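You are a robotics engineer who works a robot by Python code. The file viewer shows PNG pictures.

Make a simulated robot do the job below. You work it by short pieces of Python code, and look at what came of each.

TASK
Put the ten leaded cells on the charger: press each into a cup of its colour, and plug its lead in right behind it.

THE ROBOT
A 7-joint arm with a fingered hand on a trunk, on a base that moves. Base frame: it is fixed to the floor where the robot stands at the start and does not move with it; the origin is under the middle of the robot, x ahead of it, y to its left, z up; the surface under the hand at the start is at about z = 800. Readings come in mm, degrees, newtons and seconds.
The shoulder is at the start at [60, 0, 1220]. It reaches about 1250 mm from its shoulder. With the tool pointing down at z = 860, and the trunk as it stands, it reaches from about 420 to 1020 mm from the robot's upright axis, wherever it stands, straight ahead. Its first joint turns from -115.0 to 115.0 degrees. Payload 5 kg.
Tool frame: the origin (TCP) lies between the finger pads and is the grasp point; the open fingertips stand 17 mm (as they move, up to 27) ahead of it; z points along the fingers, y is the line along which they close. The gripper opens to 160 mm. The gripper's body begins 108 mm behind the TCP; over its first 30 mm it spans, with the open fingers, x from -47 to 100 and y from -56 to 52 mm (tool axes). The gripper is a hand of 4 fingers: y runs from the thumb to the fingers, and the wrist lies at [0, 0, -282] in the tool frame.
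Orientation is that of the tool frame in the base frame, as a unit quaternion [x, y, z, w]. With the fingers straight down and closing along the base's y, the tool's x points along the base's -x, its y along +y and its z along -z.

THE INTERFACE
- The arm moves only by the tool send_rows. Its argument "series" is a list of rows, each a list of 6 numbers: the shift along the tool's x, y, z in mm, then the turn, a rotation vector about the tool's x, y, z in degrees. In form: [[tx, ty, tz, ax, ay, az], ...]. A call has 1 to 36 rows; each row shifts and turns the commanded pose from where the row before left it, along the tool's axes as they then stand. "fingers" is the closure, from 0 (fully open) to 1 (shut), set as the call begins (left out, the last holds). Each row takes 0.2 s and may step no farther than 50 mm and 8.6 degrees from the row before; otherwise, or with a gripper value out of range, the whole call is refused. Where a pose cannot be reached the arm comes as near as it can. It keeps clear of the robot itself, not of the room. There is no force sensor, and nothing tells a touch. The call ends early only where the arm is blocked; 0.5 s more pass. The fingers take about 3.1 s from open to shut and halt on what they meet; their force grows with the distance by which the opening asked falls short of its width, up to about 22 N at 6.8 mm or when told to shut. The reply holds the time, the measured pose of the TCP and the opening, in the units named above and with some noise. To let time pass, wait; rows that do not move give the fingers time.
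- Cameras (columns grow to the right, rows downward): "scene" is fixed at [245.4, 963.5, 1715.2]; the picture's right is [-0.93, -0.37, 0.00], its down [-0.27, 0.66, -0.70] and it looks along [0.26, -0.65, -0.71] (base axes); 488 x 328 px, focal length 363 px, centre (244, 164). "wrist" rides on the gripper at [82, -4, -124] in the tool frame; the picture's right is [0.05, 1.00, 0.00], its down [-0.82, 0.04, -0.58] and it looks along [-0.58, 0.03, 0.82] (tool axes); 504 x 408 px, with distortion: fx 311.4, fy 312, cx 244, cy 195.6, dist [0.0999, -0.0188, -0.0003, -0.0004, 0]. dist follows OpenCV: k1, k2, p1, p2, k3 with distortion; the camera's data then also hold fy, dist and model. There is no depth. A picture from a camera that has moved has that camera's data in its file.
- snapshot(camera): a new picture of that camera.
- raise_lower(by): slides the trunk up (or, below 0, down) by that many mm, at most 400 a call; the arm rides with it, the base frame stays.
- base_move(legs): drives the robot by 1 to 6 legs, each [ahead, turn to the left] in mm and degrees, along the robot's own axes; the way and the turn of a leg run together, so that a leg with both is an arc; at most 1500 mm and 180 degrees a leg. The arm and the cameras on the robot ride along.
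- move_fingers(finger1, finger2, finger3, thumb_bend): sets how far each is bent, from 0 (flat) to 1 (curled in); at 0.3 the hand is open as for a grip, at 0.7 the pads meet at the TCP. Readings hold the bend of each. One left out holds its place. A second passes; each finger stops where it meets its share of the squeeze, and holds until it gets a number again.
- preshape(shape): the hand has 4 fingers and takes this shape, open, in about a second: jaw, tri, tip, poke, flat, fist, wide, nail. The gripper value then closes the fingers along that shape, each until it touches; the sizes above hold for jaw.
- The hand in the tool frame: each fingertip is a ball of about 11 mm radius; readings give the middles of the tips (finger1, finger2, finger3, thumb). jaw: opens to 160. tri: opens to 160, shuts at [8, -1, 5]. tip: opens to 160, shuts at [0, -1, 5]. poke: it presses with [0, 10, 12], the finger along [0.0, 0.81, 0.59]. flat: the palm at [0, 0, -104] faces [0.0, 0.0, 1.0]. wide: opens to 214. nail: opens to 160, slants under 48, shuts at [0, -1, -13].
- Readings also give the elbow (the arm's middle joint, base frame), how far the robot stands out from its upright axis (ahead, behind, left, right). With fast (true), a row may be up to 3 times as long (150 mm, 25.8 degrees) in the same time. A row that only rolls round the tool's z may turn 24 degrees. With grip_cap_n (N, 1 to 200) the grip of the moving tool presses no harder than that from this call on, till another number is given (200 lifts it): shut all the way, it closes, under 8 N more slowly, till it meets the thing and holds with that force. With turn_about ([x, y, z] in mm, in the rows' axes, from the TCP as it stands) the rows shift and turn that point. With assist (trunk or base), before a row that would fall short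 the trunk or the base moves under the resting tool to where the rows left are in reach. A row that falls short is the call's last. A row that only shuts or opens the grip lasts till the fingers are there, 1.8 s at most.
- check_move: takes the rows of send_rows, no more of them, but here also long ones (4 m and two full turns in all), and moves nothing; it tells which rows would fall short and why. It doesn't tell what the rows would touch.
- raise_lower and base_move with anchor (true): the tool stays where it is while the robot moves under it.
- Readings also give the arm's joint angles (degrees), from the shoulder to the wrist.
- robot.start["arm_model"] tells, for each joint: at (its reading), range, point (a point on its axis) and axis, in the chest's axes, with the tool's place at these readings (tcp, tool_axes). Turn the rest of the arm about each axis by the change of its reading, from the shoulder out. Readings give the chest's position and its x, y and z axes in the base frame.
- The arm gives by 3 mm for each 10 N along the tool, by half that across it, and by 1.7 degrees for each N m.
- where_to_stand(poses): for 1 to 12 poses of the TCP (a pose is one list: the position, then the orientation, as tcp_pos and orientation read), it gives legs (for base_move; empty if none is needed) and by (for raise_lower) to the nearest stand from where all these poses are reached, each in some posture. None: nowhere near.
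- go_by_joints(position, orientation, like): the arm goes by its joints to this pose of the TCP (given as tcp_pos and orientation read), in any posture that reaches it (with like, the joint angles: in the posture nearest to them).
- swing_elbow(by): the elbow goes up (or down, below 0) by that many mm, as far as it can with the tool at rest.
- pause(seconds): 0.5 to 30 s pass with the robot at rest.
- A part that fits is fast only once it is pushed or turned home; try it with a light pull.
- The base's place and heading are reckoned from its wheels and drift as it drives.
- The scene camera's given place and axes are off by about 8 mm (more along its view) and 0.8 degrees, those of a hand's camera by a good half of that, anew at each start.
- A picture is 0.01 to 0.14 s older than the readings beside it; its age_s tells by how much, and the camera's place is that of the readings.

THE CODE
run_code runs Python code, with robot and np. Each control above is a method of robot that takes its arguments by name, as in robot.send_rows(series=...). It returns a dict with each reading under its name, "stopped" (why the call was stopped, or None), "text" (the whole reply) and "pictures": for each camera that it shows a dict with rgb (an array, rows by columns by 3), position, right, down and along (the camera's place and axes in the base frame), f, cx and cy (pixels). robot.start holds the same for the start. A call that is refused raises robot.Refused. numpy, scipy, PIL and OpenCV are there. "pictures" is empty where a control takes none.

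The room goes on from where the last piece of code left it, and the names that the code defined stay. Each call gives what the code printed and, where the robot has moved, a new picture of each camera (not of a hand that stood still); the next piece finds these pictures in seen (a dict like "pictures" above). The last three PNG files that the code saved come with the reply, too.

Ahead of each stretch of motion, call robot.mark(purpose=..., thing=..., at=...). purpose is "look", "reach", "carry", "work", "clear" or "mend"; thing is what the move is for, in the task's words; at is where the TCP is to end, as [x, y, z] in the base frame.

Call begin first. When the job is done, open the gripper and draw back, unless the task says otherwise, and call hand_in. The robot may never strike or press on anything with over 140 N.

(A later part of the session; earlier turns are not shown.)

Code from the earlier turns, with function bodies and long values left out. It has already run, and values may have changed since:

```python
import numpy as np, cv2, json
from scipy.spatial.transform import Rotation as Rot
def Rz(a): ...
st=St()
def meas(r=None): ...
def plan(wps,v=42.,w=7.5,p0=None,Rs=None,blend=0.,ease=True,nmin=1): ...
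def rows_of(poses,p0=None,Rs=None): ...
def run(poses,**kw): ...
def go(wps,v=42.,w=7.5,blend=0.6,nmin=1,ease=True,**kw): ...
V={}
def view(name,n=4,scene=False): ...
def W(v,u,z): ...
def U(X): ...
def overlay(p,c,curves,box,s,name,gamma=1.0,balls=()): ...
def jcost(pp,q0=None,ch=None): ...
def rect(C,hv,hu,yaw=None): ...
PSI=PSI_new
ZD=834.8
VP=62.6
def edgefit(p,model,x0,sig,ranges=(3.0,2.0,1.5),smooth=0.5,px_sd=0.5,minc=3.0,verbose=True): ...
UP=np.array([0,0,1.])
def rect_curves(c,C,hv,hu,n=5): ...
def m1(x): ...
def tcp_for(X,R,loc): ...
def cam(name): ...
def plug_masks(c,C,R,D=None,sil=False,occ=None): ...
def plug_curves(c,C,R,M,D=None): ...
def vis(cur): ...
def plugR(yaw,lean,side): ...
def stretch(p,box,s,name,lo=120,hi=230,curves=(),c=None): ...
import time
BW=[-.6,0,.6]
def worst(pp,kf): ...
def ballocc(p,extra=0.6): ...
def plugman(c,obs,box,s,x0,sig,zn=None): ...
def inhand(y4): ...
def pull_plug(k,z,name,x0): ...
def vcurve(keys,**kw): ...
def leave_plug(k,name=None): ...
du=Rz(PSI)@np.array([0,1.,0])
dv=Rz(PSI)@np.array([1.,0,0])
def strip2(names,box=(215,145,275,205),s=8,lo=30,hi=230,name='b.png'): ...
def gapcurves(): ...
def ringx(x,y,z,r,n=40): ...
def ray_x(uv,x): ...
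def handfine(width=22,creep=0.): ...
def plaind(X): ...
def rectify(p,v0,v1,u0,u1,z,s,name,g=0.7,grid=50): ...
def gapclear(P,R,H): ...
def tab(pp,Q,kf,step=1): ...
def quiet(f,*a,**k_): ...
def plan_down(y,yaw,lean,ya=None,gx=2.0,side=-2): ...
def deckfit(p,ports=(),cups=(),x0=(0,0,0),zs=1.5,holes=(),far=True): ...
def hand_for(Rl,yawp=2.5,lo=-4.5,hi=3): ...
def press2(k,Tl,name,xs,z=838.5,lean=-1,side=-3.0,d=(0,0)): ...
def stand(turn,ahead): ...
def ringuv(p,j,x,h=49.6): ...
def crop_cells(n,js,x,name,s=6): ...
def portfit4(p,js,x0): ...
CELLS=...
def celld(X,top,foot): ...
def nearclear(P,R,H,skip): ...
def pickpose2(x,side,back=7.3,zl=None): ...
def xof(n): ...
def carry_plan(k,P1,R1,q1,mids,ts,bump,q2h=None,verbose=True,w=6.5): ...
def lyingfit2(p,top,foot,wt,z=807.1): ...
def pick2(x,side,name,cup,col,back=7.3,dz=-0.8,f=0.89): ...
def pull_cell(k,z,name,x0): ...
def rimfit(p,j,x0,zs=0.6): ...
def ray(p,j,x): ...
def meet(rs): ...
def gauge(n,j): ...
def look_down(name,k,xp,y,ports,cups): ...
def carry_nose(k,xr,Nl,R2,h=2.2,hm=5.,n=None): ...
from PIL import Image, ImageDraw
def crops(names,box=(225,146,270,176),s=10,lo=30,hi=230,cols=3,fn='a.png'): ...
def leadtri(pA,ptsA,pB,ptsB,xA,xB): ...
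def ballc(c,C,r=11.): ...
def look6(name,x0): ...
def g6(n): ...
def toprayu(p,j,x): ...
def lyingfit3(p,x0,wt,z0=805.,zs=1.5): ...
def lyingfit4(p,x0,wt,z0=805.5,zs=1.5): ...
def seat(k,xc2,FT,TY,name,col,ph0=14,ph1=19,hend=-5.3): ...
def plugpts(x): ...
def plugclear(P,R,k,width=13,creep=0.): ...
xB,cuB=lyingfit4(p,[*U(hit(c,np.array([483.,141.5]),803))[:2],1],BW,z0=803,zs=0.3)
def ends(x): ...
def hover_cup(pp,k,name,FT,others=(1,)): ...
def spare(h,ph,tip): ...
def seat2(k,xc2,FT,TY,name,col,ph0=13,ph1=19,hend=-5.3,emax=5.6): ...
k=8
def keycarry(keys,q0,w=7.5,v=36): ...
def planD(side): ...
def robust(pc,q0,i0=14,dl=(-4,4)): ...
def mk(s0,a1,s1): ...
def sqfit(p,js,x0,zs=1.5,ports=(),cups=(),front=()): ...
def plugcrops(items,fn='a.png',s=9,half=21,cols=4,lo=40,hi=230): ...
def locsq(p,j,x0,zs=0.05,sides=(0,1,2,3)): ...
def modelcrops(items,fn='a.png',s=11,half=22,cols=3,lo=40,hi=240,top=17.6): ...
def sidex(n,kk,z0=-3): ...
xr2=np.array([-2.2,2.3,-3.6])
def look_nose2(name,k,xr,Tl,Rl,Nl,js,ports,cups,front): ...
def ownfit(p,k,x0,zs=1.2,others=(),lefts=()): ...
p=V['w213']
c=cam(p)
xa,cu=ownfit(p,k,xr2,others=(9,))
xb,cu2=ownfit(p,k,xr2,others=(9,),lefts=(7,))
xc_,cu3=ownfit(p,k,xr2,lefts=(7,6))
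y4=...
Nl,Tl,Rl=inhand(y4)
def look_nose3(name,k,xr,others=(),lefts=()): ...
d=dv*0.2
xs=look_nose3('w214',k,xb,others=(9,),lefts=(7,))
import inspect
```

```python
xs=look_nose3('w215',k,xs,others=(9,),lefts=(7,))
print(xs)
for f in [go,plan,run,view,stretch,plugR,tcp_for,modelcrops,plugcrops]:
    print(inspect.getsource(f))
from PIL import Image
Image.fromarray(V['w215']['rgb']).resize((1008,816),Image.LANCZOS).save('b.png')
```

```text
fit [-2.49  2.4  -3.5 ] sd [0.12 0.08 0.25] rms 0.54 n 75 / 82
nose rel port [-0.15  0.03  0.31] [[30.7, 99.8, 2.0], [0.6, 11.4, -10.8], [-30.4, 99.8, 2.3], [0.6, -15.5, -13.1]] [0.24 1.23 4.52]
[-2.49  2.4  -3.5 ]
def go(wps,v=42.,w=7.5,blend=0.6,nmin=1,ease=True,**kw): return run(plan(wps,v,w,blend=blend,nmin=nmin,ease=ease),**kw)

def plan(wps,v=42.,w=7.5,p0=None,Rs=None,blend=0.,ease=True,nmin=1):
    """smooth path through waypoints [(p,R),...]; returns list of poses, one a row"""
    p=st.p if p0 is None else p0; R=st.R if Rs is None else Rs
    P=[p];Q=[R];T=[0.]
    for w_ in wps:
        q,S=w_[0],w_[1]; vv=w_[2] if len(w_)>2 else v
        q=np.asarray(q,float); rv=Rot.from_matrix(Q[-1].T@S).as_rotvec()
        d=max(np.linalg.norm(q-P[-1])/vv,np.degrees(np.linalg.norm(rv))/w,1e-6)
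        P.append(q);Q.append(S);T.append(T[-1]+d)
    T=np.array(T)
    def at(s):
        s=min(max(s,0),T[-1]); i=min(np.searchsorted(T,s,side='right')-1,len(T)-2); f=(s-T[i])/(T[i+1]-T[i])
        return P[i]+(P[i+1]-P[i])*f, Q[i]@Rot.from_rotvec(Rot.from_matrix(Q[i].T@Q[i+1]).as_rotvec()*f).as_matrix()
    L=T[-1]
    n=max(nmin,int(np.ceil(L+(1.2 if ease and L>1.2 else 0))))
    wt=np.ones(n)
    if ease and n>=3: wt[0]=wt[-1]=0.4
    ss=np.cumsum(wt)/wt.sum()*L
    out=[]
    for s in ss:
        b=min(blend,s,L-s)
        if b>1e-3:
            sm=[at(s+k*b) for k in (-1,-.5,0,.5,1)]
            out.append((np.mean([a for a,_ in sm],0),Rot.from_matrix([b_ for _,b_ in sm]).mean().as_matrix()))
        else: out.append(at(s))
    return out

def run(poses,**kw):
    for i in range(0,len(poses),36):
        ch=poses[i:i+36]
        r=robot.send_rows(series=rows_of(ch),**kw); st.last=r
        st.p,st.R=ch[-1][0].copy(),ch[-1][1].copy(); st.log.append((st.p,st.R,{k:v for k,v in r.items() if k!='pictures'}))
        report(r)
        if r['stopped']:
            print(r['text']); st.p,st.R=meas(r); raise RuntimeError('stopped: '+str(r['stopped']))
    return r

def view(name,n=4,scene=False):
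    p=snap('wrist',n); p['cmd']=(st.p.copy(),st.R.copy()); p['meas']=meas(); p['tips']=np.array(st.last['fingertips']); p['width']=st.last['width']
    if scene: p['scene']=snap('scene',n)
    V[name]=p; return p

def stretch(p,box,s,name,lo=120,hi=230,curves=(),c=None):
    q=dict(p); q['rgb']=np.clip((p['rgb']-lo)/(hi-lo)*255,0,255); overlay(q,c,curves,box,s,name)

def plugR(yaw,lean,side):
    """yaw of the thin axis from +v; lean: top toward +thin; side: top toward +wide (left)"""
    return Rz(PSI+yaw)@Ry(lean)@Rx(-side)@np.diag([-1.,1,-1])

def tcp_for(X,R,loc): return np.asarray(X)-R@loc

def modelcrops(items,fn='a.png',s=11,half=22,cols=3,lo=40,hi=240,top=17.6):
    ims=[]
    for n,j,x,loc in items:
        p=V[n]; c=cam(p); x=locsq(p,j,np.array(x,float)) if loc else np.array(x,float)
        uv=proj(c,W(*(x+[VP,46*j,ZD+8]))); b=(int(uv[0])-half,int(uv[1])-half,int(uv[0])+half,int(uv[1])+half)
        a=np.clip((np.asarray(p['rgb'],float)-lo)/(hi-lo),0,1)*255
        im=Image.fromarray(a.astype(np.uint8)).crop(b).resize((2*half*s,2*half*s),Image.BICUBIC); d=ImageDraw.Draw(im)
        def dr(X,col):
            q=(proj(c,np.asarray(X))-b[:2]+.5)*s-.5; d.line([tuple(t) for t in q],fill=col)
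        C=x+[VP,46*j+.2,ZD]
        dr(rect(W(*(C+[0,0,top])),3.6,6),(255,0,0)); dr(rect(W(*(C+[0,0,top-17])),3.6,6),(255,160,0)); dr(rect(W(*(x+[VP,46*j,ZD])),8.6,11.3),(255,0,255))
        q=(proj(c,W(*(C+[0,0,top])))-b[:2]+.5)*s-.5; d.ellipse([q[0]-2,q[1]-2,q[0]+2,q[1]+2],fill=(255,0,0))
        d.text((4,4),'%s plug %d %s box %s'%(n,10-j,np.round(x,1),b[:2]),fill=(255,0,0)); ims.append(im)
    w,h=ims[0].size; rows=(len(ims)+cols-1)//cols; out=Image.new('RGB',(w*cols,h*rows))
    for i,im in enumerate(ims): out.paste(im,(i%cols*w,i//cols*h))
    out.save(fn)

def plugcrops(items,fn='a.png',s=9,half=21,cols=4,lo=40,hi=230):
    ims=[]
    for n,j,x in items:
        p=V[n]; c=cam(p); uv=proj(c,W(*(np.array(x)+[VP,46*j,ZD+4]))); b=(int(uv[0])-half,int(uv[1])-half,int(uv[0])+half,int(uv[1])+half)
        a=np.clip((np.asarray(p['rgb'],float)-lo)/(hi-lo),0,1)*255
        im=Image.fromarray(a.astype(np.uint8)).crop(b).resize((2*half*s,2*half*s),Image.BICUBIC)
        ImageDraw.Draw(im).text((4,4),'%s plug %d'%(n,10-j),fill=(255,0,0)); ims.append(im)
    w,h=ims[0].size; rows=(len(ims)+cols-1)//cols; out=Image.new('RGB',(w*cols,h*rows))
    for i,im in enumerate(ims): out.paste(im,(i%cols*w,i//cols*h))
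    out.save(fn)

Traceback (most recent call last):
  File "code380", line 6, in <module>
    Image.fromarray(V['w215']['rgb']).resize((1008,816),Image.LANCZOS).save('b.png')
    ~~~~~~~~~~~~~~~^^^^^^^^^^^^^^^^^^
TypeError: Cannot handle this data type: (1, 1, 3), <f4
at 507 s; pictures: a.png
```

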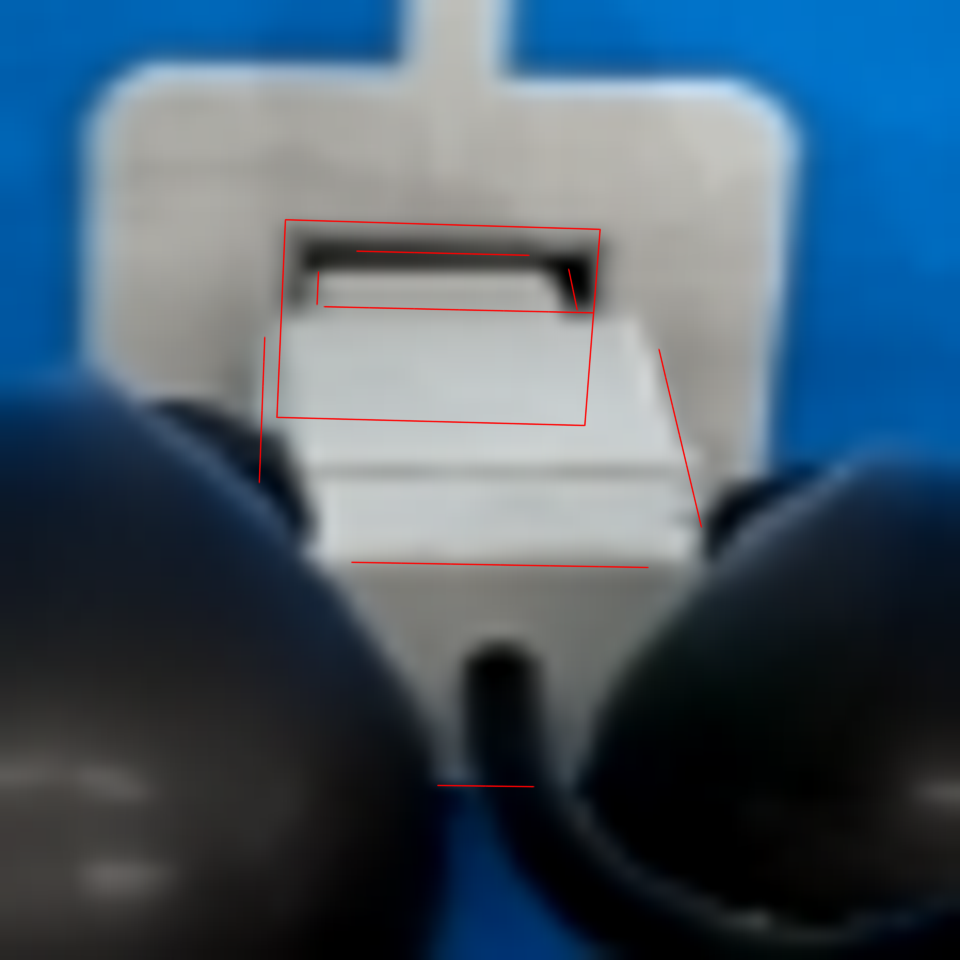

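```python
robot.mark(purpose='work',thing='press plug into port 2',at=[float(x) for x in st.p+du*0.45-UP*12])
p0=st.p.copy()
run([(p0+du*0.45-UP*0.3,st.R),(p0+du*0.45-UP*2.0,st.R),(p0+du*0.45-UP*3.8,st.R)],fingers=1.0,grip_cap_n=12); time.sleep(0.3)
xs=look_nose3('w216',k,xs,others=(9,),lefts=(7,))
def big(name,fn='b.png',s=2):
    a=np.clip(V[name]['rgb'],0,255).astype(np.uint8); Image.fromarray(a).resize((a.shape[1]*s,a.shape[0]*s),Image.LANCZOS).save(fn)
big('w216')
```

```text
t 508.2 stop None tcp [804.  605.6 853.2] err [1.37 1.57 5.82] rot err [ 0.02  0.13 -0.09] w 1.1 J [34.2, 59.6, -7.8, 77.1, 18.2, 46.7, -58.7]
fit [-2.58  2.67 -5.36] sd [0.11 0.07 0.23] rms 0.48 n 78 / 82
nose rel port [-0.05  0.21 -1.63] [[30.6, 95.1, 3.8], [0.6, 11.4, -10.8], [-30.2, 95.3, 3.8], [0.0, -15.5, -14.1]] [0.81 1.91 5.82]
at 508 s; pictures: scene, wrist, a.png, b.png
```

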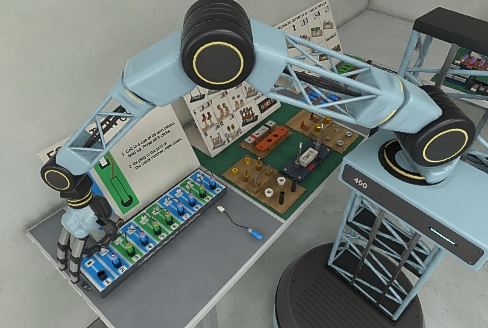

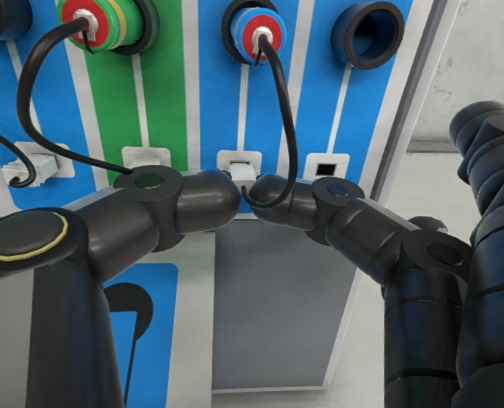

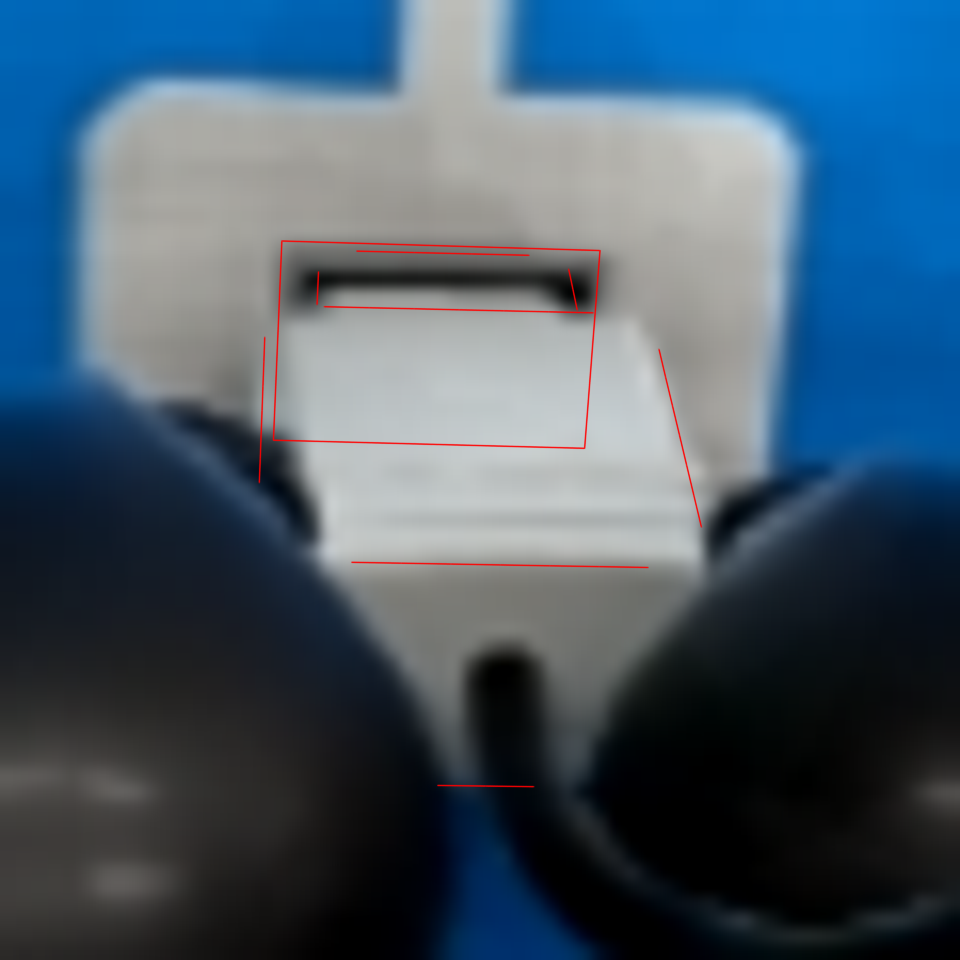

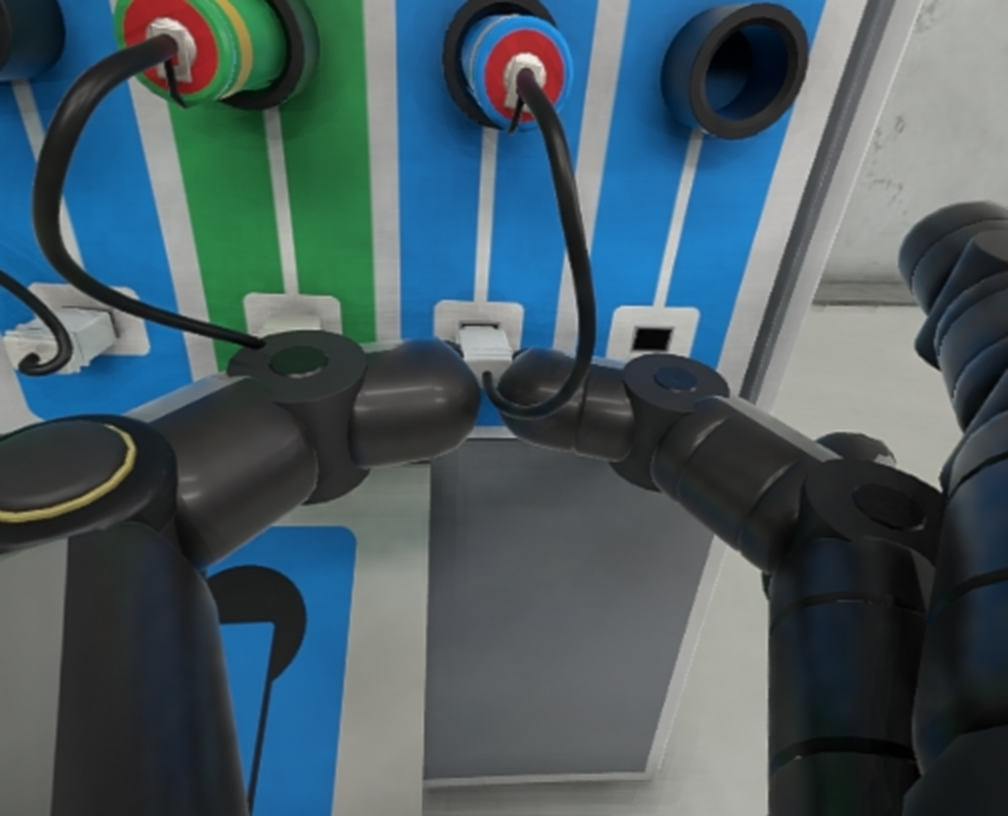

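```python
def look_flush(name,k,x0):
    p=view(name,n=8); x,cu=ownfit(p,k,x0,zs=2,others=(9,) if k==8 else (),lefts=(k-1,)); print('true tcp z',st.p[2]-x[2],st.last['fingertips'])
    stretch(p,(215,145,275,205),16,'a.png',30,230); return x
xp2=press2(k,Tl,'w217',xs,z=836.5,lean=1,side=-2.0,d=(0.5,0.2))
big('w217')
```

```text
t 509.6 stop None tcp [803.  605.5 847.2] err [-0.45  1.63 10.7 ] rot err [-0.11  0.37 -0.08] w 2.0 J [31.3, 59.4, -10.2, 78.9, 16.6, 42.7, -56.3]
fit [ -2.56   2.27 -10.36] sd [0.12 0.06 0.2 ] rms 0.5 n 77 / 82
true tcp z 846.8552820048882 [[30.6, 95.1, 3.8], [0.2, 10.2, -11.9], [-30.2, 95.3, 3.8], [0.0, -15.5, -14.1]]
[-0.93  1.41 10.7 ]
at 510 s; pictures: scene, wrist, a.png, b.png
```

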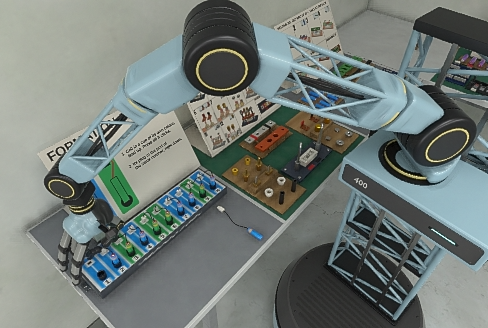

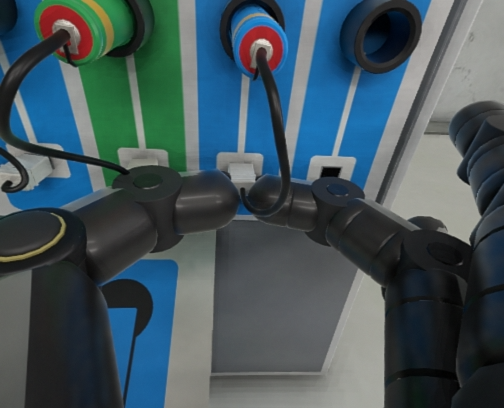

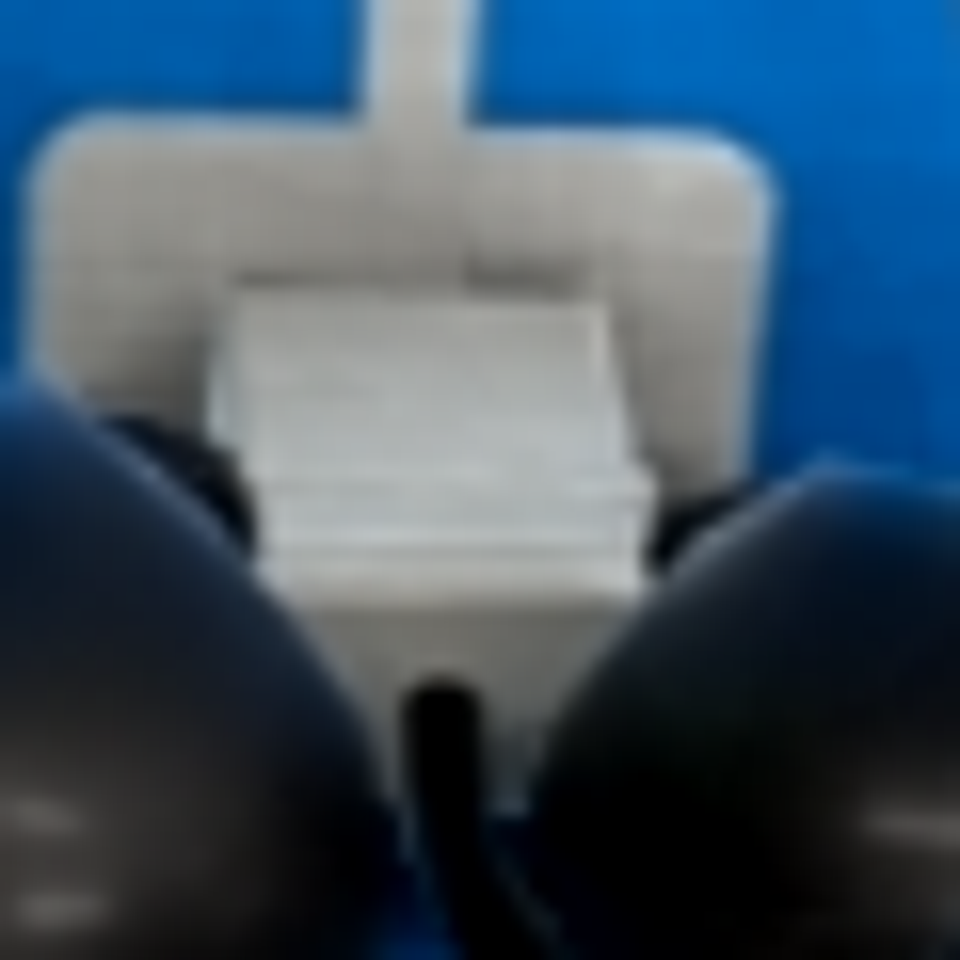

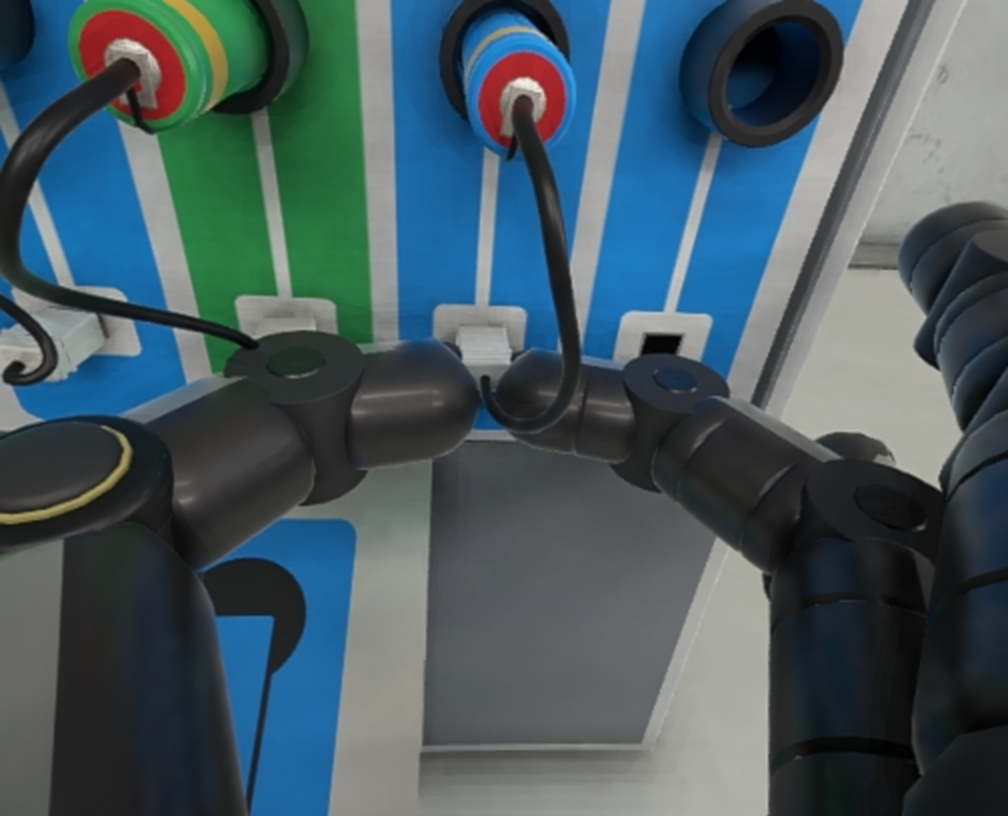

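```python
items=[]
for n,p in V.items():
    if 'cmd' in p:
        u_=U(p['cmd'][0])
        if u_[2]<841 and 50<u_[0]<70: items.append(n); print(n,u_,U(p['meas'][0]),p['width'])
def sheet(names,box,s,fn='a.png',cols=4,lo=30,hi=230):
    ims=[]
    for n in names:
        a=np.clip((np.asarray(V[n]['rgb'],float)-lo)/(hi-lo),0,1)*255
        im=Image.fromarray(a.astype(np.uint8)).crop(box).resize(((box[2]-box[0])*s,(box[3]-box[1])*s),Image.BICUBIC)
        ImageDraw.Draw(im).text((4,4),n,fill=(255,0,0)); ims.append(im)
    w,h=ims[0].size; rows=(len(ims)+cols-1)//cols; out=Image.new('RGB',(w*cols,h*rows))
    for i,im in enumerate(ims): out.paste(im,(i%cols*w,i//cols*h))
    out.save(fn)
sheet(items[-12:],(213,145,273,200),6)
```

```text
w42 [ 61.67   3.31 839.65] [ 63.15   2.34 845.7 ] 3.4
w61 [ 58.66  49.55 840.63] [ 58.09  48.76 846.8 ] 1.3
w62 [ 58.66  49.55 839.03] [ 58.09  48.76 846.5 ] 1.4
w68 [  67.1 -590.6  824.8] [  68.56 -592.37  825.5 ] 0.1
w70 [  66.59 -589.95  821.2 ] [  67.43 -590.85  822.3 ] 16.8
w83 [ 63.15  94.56 838.93] [ 63.89  94.1  847.1 ] 3.9
w102 [ 63.16 140.29 838.44] [ 65.29 136.85 848.8 ] 8.0
w107 [ 63.46 141.99 840.  ] [ 66.48 139.34 846.4 ] 3.6
w108 [ 61.96 141.99 837.5 ] [ 66.16 139.34 846.1 ] 3.5
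w130 [ 62.03 186.4  838.5 ] [ 65.43 186.34 846.1 ] 3.0
w156 [ 62.69 233.22 837.5 ] [ 63.48 234.83 846.9 ] 2.6
w180 [ 62.95 280.42 836.3 ] [ 63.16 280.91 846.2 ] 3.7
w196 [ 61.49 324.89 835.8 ] [ 61.83 327.81 846.4 ] 3.7
w217 [ 61.87 373.56 836.5 ] [ 60.95 374.97 847.2 ] 2.0
at 510 s; pictures: a.png
```

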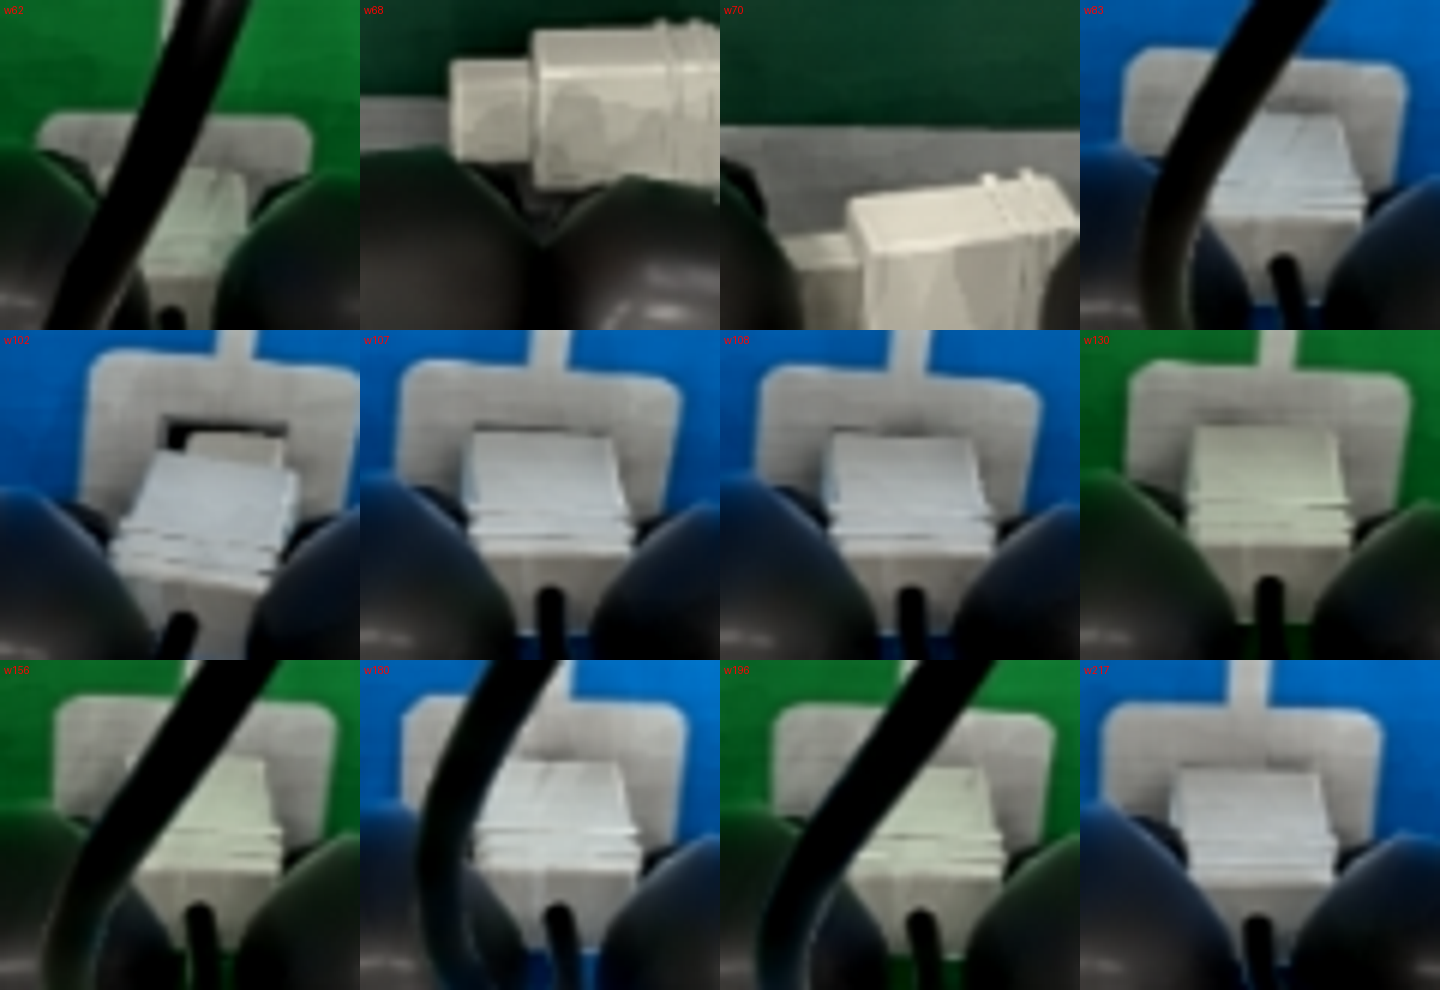

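```python
run(plan([(st.p-UP*2.5+dv*0.3,st.R)],v=1.3,ease=False)); time.sleep(0.4)
xp2=look_flush('w218',k,xp2+[0,0,-2]); print(U(meas()[0])-U(st.p))
sheet(['w108','w130','w217','w218'],(213,145,273,200),8,fn='b.png',cols=2)
```

```text
t 510.3 stop None tcp [803.9 606.2 846.5] err [ 0.17  2.42 12.5 ] rot err [-0.13  0.25  0.03] w 3.4 J [31.3, 59.5, -10.2, 78.8, 16.6, 42.7, -56.3]
fit [ -2.6    2.09 -12.17] sd [0.12 0.06 0.21] rms 0.47 n 74 / 82
true tcp z 846.173485769137 [[30.6, 95.1, 3.8], [0.2, 10.2, -11.9], [-30.2, 95.3, 3.8], [0.0, -15.5, -14.1]]
[-0.59  2.35 12.5 ]
at 510 s; pictures: scene, wrist, a.png, b.png
```

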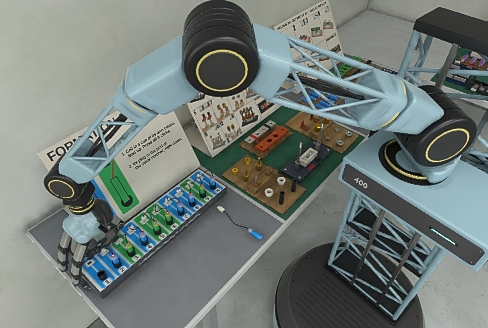

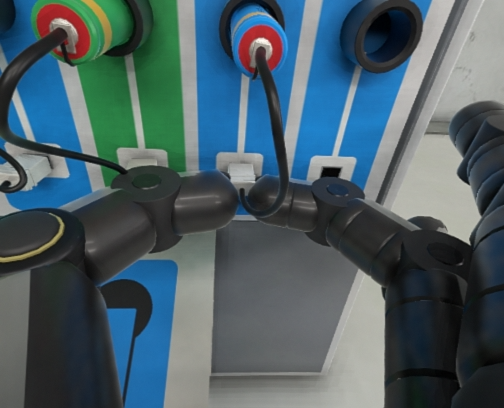

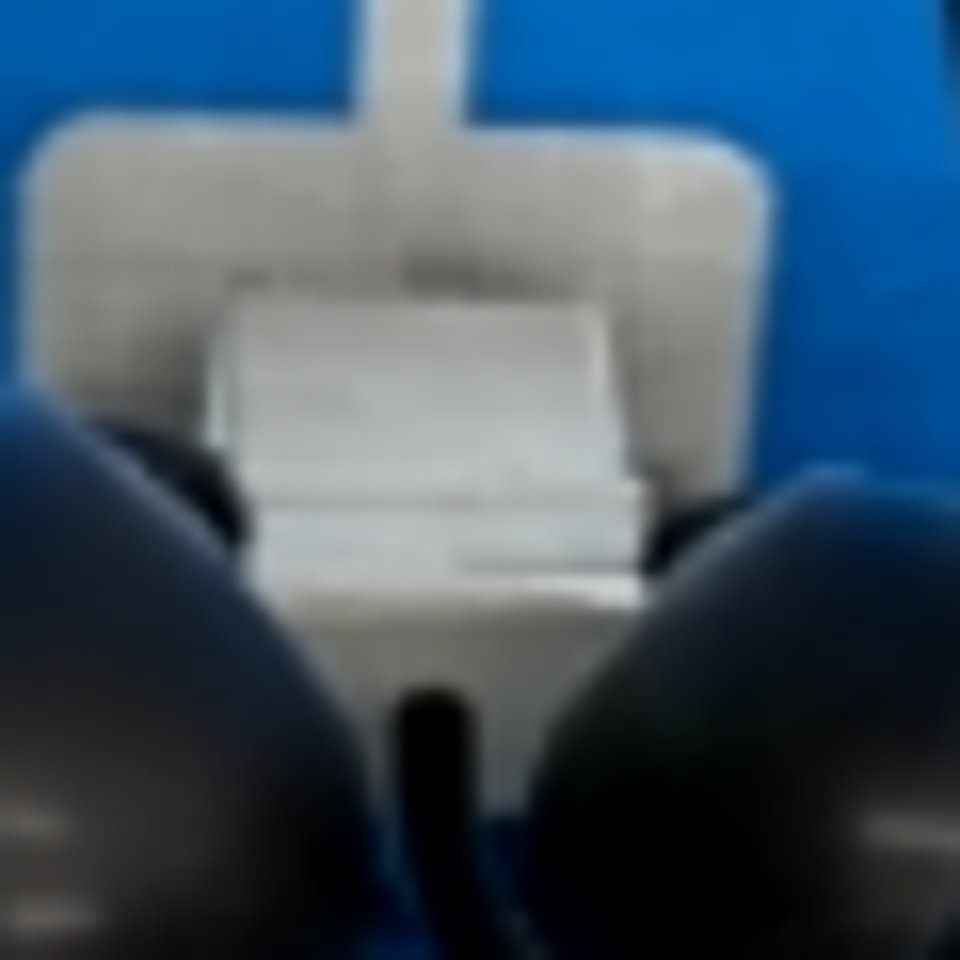

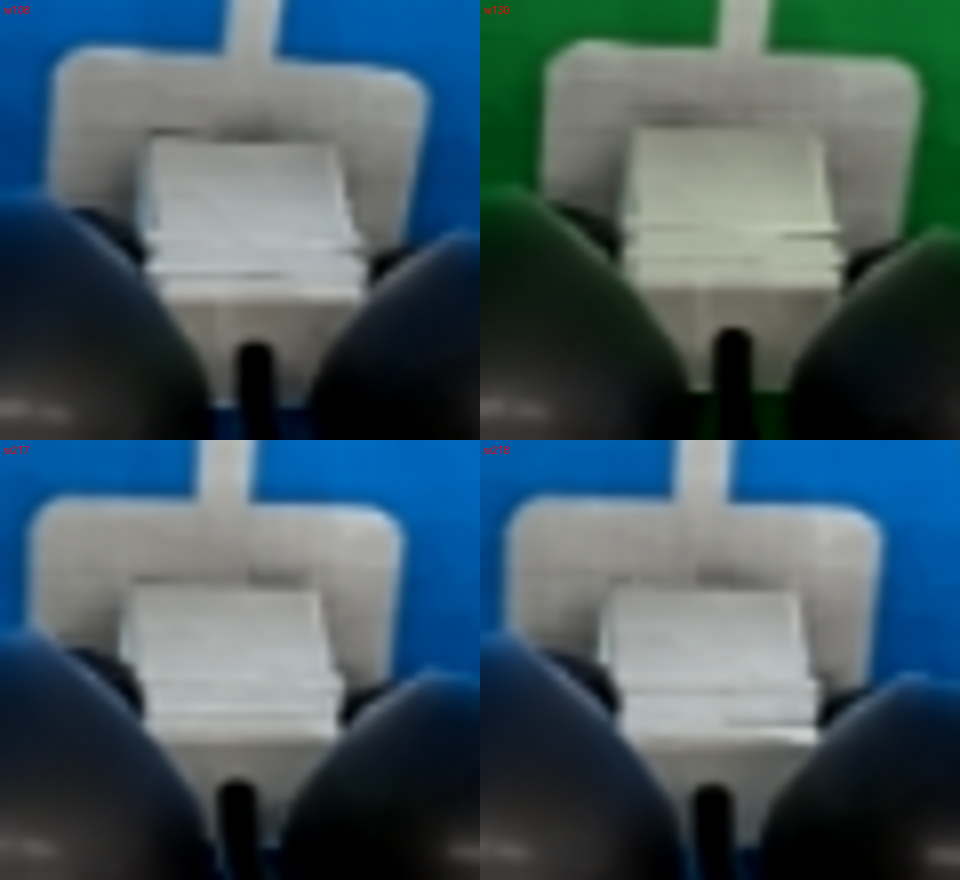

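```python
xp2=pull_plug(k,845.0,'w219',xs); print(U(meas()[0])-U(st.p))
sheet(['w108','w130','w218','w219'],(213,145,273,200),8,fn='b.png',cols=2)
```

```text
t 511.2 stop None tcp [804.7 605.9 848.2] err [0.97 2.12 3.2 ] rot err [-0.05  0.01  0.03] w 1.3 J [31.1, 59.1, -10.3, 79.4, 16.4, 42.3, -56.2]
fit [-2.59  2.41 -2.37] sd [0.12 0.06 0.2 ] rms 0.4 n 75 / 82
true tcp z 847.3745755084266 [[30.6, 95.1, 3.8], [0.4, 9.6, -11.0], [-30.2, 95.3, 3.8], [0.0, -15.5, -14.1]]
[0.26 2.32 3.2 ]
at 511 s; pictures: scene, wrist, a.png, b.png
```

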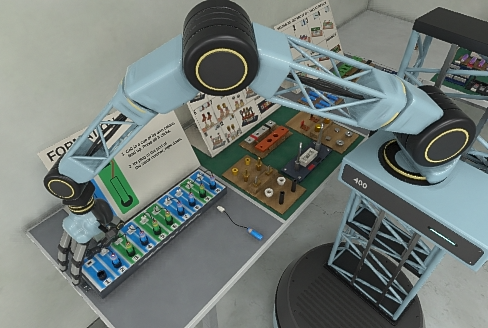

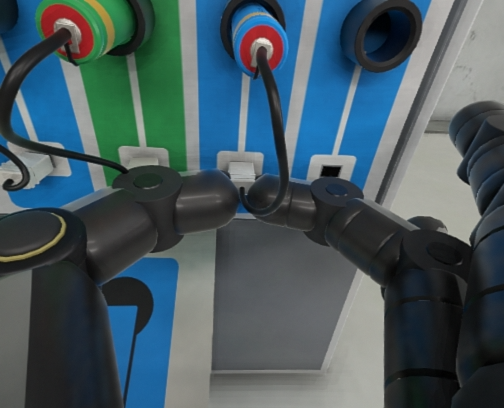

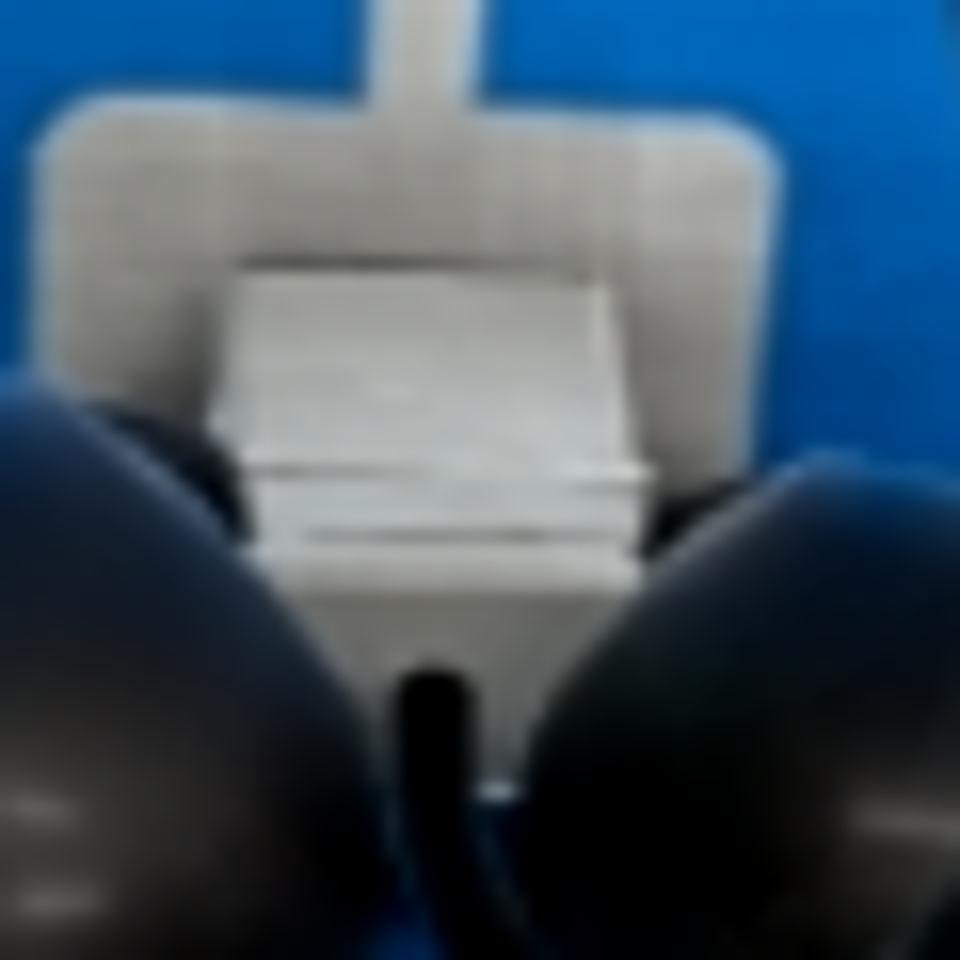

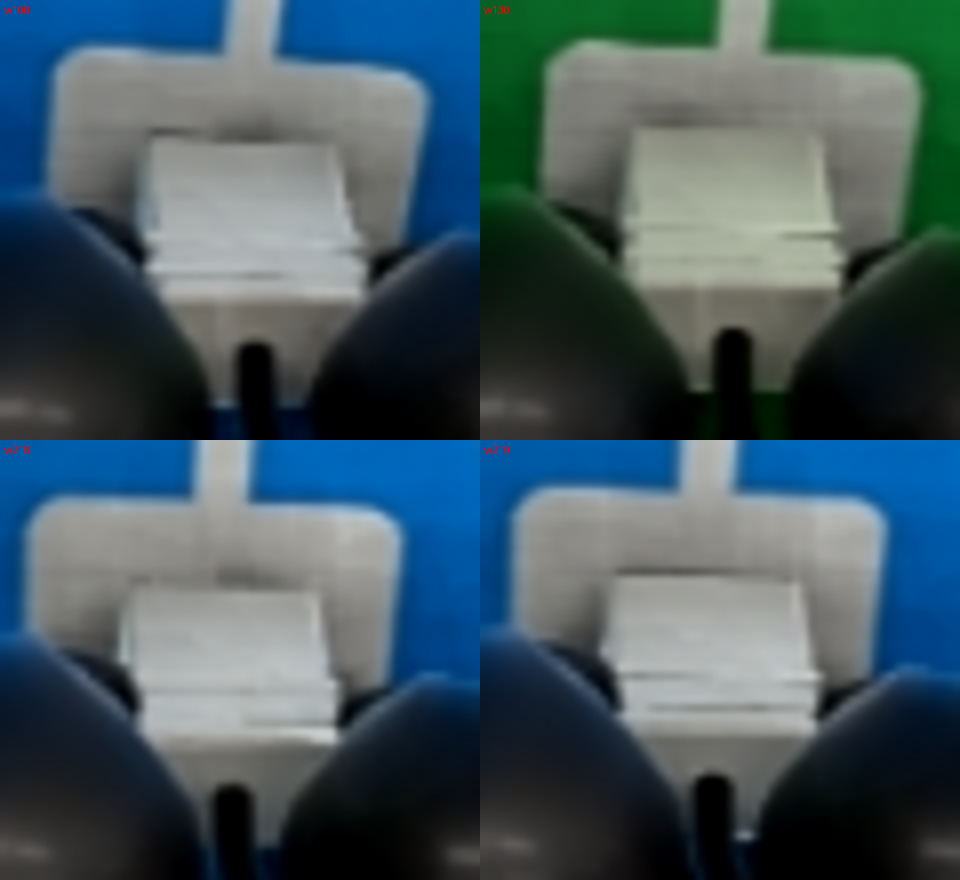

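```python
import linecache
idx=[i for i in range(300,400) if linecache.getlines('code%d'%i)]
print(idx[-1])
sel=[i for i in idx if any(('vcurve(keys' in l or 'carry_plan(' in l or 'pick2(' in l or 'hover_cup(' in l or 'to_plug2(' in l or 'plan_down(' in l) for l in linecache.getlines('code%d'%i))]
print(sel)
```

```text
386
[301, 302, 303, 304, 310, 311, 314, 315, 316, 327, 328, 330, 331, 332, 336, 338, 339, 347, 348, 350, 355, 359, 361, 363, 386]
at 511 s; pictures: none, as the robot has not moved
```

```python
for sd in (5,7,9,11):
    for w in (17,8):
        P,R=pickpose2(xB[:3],sd,back=5.5,zl=-3.0); print(sd,w,nearclear(P,R,handfine(w,0 if w>10 else 1),('A','C','D','B','G1','FB')) )
side=8
Pg,Rg=pickpose2(xB[:3],side,back=5.5); g=U(Pg); a=U(st.p)
e=Rot.from_matrix(Rz(-PSI)@st.R@np.diag([-1.,1,-1])).as_euler('ZYX',degrees=True); print(a,e,g)
keys=[[*a,180+e[0],2,1],[a[0]+4,a[1]+4,885,180,2,0],[a[0]+0,a[1]-2,922,172,2,0],[-50,235,948,98,5,0],[-160,62,890,xB[2]+14,side,0],[g[0],g[1],g[2]+26,xB[2],side,0]]
pp=vcurve(keys,v=45,w=8.3); cst,E,Q=jcost(pp); print(len(pp),round(cst),E,np.round(Q[-1]),worst(pp[3:],8))
tab(pp,Q,8); print(np.round(rows_of(pp)[0],1))
print(robot.check_move(series=rows_of(pp))['text'][:200])
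```

```text
5 17 {'table': 8.8, 'spare': 18.1, 'post': 11.6, 'ring': 4.9, 'board': 11.1, 'deck': 102.5}
5 8 {'table': 9.2, 'spare': -2.4, 'post': 34.4, 'ring': 31.1, 'board': 2.9, 'deck': 102.5}
7 17 {'table': 7.3, 'spare': 22.4, 'post': 12.1, 'ring': 7.2, 'board': 15.4, 'deck': 101.9}
7 8 {'table': 7.8, 'spare': 1.0, 'post': 34.5, 'ring': 31.2, 'board': 3.8, 'deck': 101.9}
9 17 {'table': 5.8, 'spare': 26.7, 'post': 12.8, 'ring': 10.3, 'board': 19.7, 'deck': 101.2}
9 8 {'table': 6.4, 'spare': 4.4, 'post': 34.7, 'ring': 31.5, 'board': 5.5, 'deck': 101.2}
11 17 {'table': 4.2, 'spare': 31.0, 'post': 13.6, 'ring': 13.9, 'board': 24.0, 'deck': 100.4}
11 8 {'table': 5.0, 'spare': 7.8, 'post': 35.1, 'ring': 31.8, 'board': 7.7, 'deck': 100.4}
[ 62.17 373.56 845.  ] [0.64 1.   2.  ] [-187.14   31.77  802.01]
24 1451 0.0005221580250088067 [  6.  49. -37. 139.  79.  22.  59.] {'sign': (76, 3), 'b2': (247, 16), 'b3': (623, 20), 'leads': (14, 0), 'cups': (85, 0), 'deck': (96, 16), 'table': (28, 20), 'posts': (160, 20)}
0 [ 65. 376. 863.] [ 31.  58. -11.  79.  16.  43. -56.] el 0 sig -2 azx 181 -19 leads
1 [ 65. 376. 907.] [ 29.  55. -13.  81.  16.  45. -52.] el 0 sig -2 azx 177 -9 leads
2 [ 60. 368. 925.] [ 28.  53. -15.  83.  18.  45. -45.] el 0 sig -2 azx 169 9 leads
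3 [ 52. 358. 931.] [ 26.  51. -17.  86.  20.  44. -39.] el 0 sig -2 azx 160 14 leads
4 [ 41. 345. 936.] [ 25.  49. -19.  89.  22.  43. -32.] el 0 sig -2 azx 152 20 leads
5 [ 28. 330. 940.] [ 23.  48. -21.  93.  24.  41. -26.] el 0 sig -3 azx 144 23 leads
6 [ 14. 314. 943.] [ 21.  46. -23.  97.  26.  39. -20.] el 0 sig -3 azx 136 26 leads
7 [ -1. 297. 945.] [ 19.  44. -25. 101.  28.  37. -14.] el 0 sig -4 azx 127 29 leads
8 [-15. 279. 947.] [ 16.  43. -27. 105.  30.  35.  -8.] el 0 sig -4 azx 119 31 leads
9 [-30. 261. 947.] [ 14.  41. -30. 109.  32.  33.  -1.] el 0 sig -4 azx 111 32 leads
10 [-43. 244. 948.] [ 11.  41. -32. 113.  34.  32.   5.] el 0 sig -5 azx 103 35 leads
11 [-55. 228. 948.] [  9.  40. -35. 115.  36.  31.  11.] el 0 sig -5 azx 94 40 leads
12 [-66. 211. 947.] [  7.  40. -37. 118.  38.  30.  17.] el 0 sig -6 azx 86 45 leads
13 [-77. 194. 945.] [  4.  40. -39. 121.  40.  30.  24.] el 0 sig -6 azx 78 44 leads
14 [-87. 177. 942.] [  2.  40. -41. 123.  42.  29.  30.] el 0 sig -6 azx 69 41 leads
15 [-97. 160. 937.] [  1.  40. -43. 125.  45.  29.  35.] el 0 sig -7 azx 61 38 leads
16 [-107.  143.  932.] [ -1.  41. -45. 127.  47.  29.  41.] el 0 sig -7 azx 53 33 leads
17 [-117.  125.  925.] [ -2.  42. -46. 129.  50.  29.  46.] el 0 sig -7 azx 45 27 leads
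18 [-128.  108.  917.] [ -3.  43. -47. 131.  52.  28.  51.] el 0 sig -8 azx 36 27 leads
19 [-140.   90.  908.] [ -3.  43. -48. 133.  56.  28.  56.] el 0 sig -8 azx 28 41 leads
20 [-152.   73.  897.] [ -2.  44. -47. 135.  59.  28.  60.] el 0 sig -8 azx 20 67 leads
21 [-166.   55.  881.] [ -1.  45. -46. 137.  64.  27.  63.] el 0 sig -8 azx 12 81 table
22 [-181.   38.  844.] [  4.  48. -39. 139.  74.  23.  61.] el 0 sig -8 azx 4 43 table
23 [-187.   32.  828.] [  6.  49. -37. 139.  79.  22.  59.] el 0 sig -8 azx 1 28 table
[ -2.3   3.3 -17.5  -0.   -0.6   0.1]
every row is in reach
fingertips at the last pose, as now bent (base frame): [[462.0, 258.0, 839.0], [459.0, 350.0, 842.0], [405.0, 276.0, 839.0], [467.0, 375.0, 841.0]]
at 511 s; pictures: scene, wrist
```

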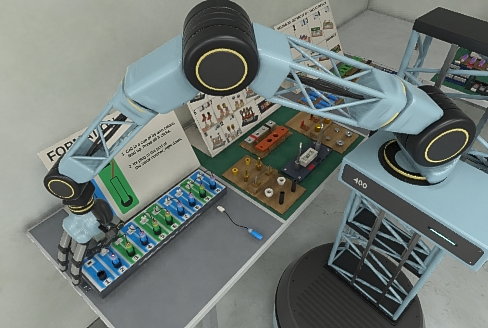

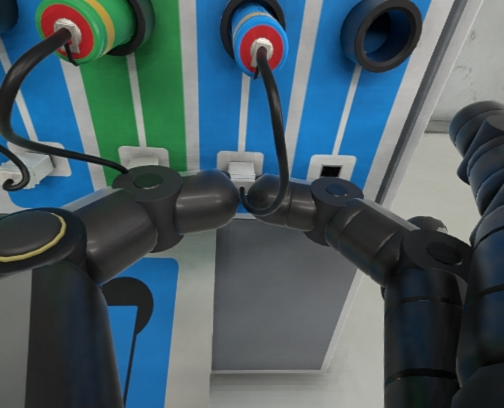

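```python
side=9
Pg,Rg=pickpose2(xB[:3],side,back=5.5); g=U(Pg)
keys=[[*a,180+e[0],2,1],[a[0]+4,a[1]+4,885,180,2,0],[a[0]+0,a[1]-2,922,172,2,0],[-50,235,948,98,5,0],[-160,62,890,xB[2]+14,side,0],[g[0],g[1],g[2]+26,xB[2],side,0]]
pp=vcurve(keys,v=45,w=8.3)
assert 'every row is in reach' in robot.check_move(series=rows_of(pp))['text']
leave_plug(8,'w220'); stretch(V['w220'],(215,145,275,205),12,'b.png',30,230)
k=9
robot.mark(purpose='reach',thing='blue cell for cup 1',at=[float(x) for x in Pg])
run(pp); time.sleep(0.5)
p=view('w221',n=6,scene=True); c=cam(p)
x,cu=lyingfit2(p,*CELLS['B'],BW,z=803); print(x)
x4,cu=lyingfit4(p,x,BW,z0=803.5); print(x4)
overlay(p,c,cu,(140,60,380,280),4,'a.png',0.7)
```

```text
t 512.9 stop None tcp [804.5 606.2 849.4] err [0.77 2.42 4.4 ] rot err [-0.07 -0.1   0.03] w 23.1 J [31.0, 59.2, -10.4, 79.2, 16.3, 42.5, -56.0]
t 518.2 stop None tcp [461.4 356.4 829.9] err [0.81 0.18 1.75] rot err [-0.02  0.21 -0.02] w 23.0 J [4.3, 50.0, -38.7, 138.9, 77.2, 23.2, 61.4]
fit [-183.48   38.48    1.23] sd [0.14 0.22 0.39] rms 0.52 n 37 / 52
[-183.48   38.48    1.23]
fit [-182.54   38.49    0.99  803.66] sd [0.31 0.14 0.23 0.47] rms 0.33 n 46 / 56
[-182.54   38.49    0.99  803.66]
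at 518 s; pictures: scene, wrist, b.png, a.png
```

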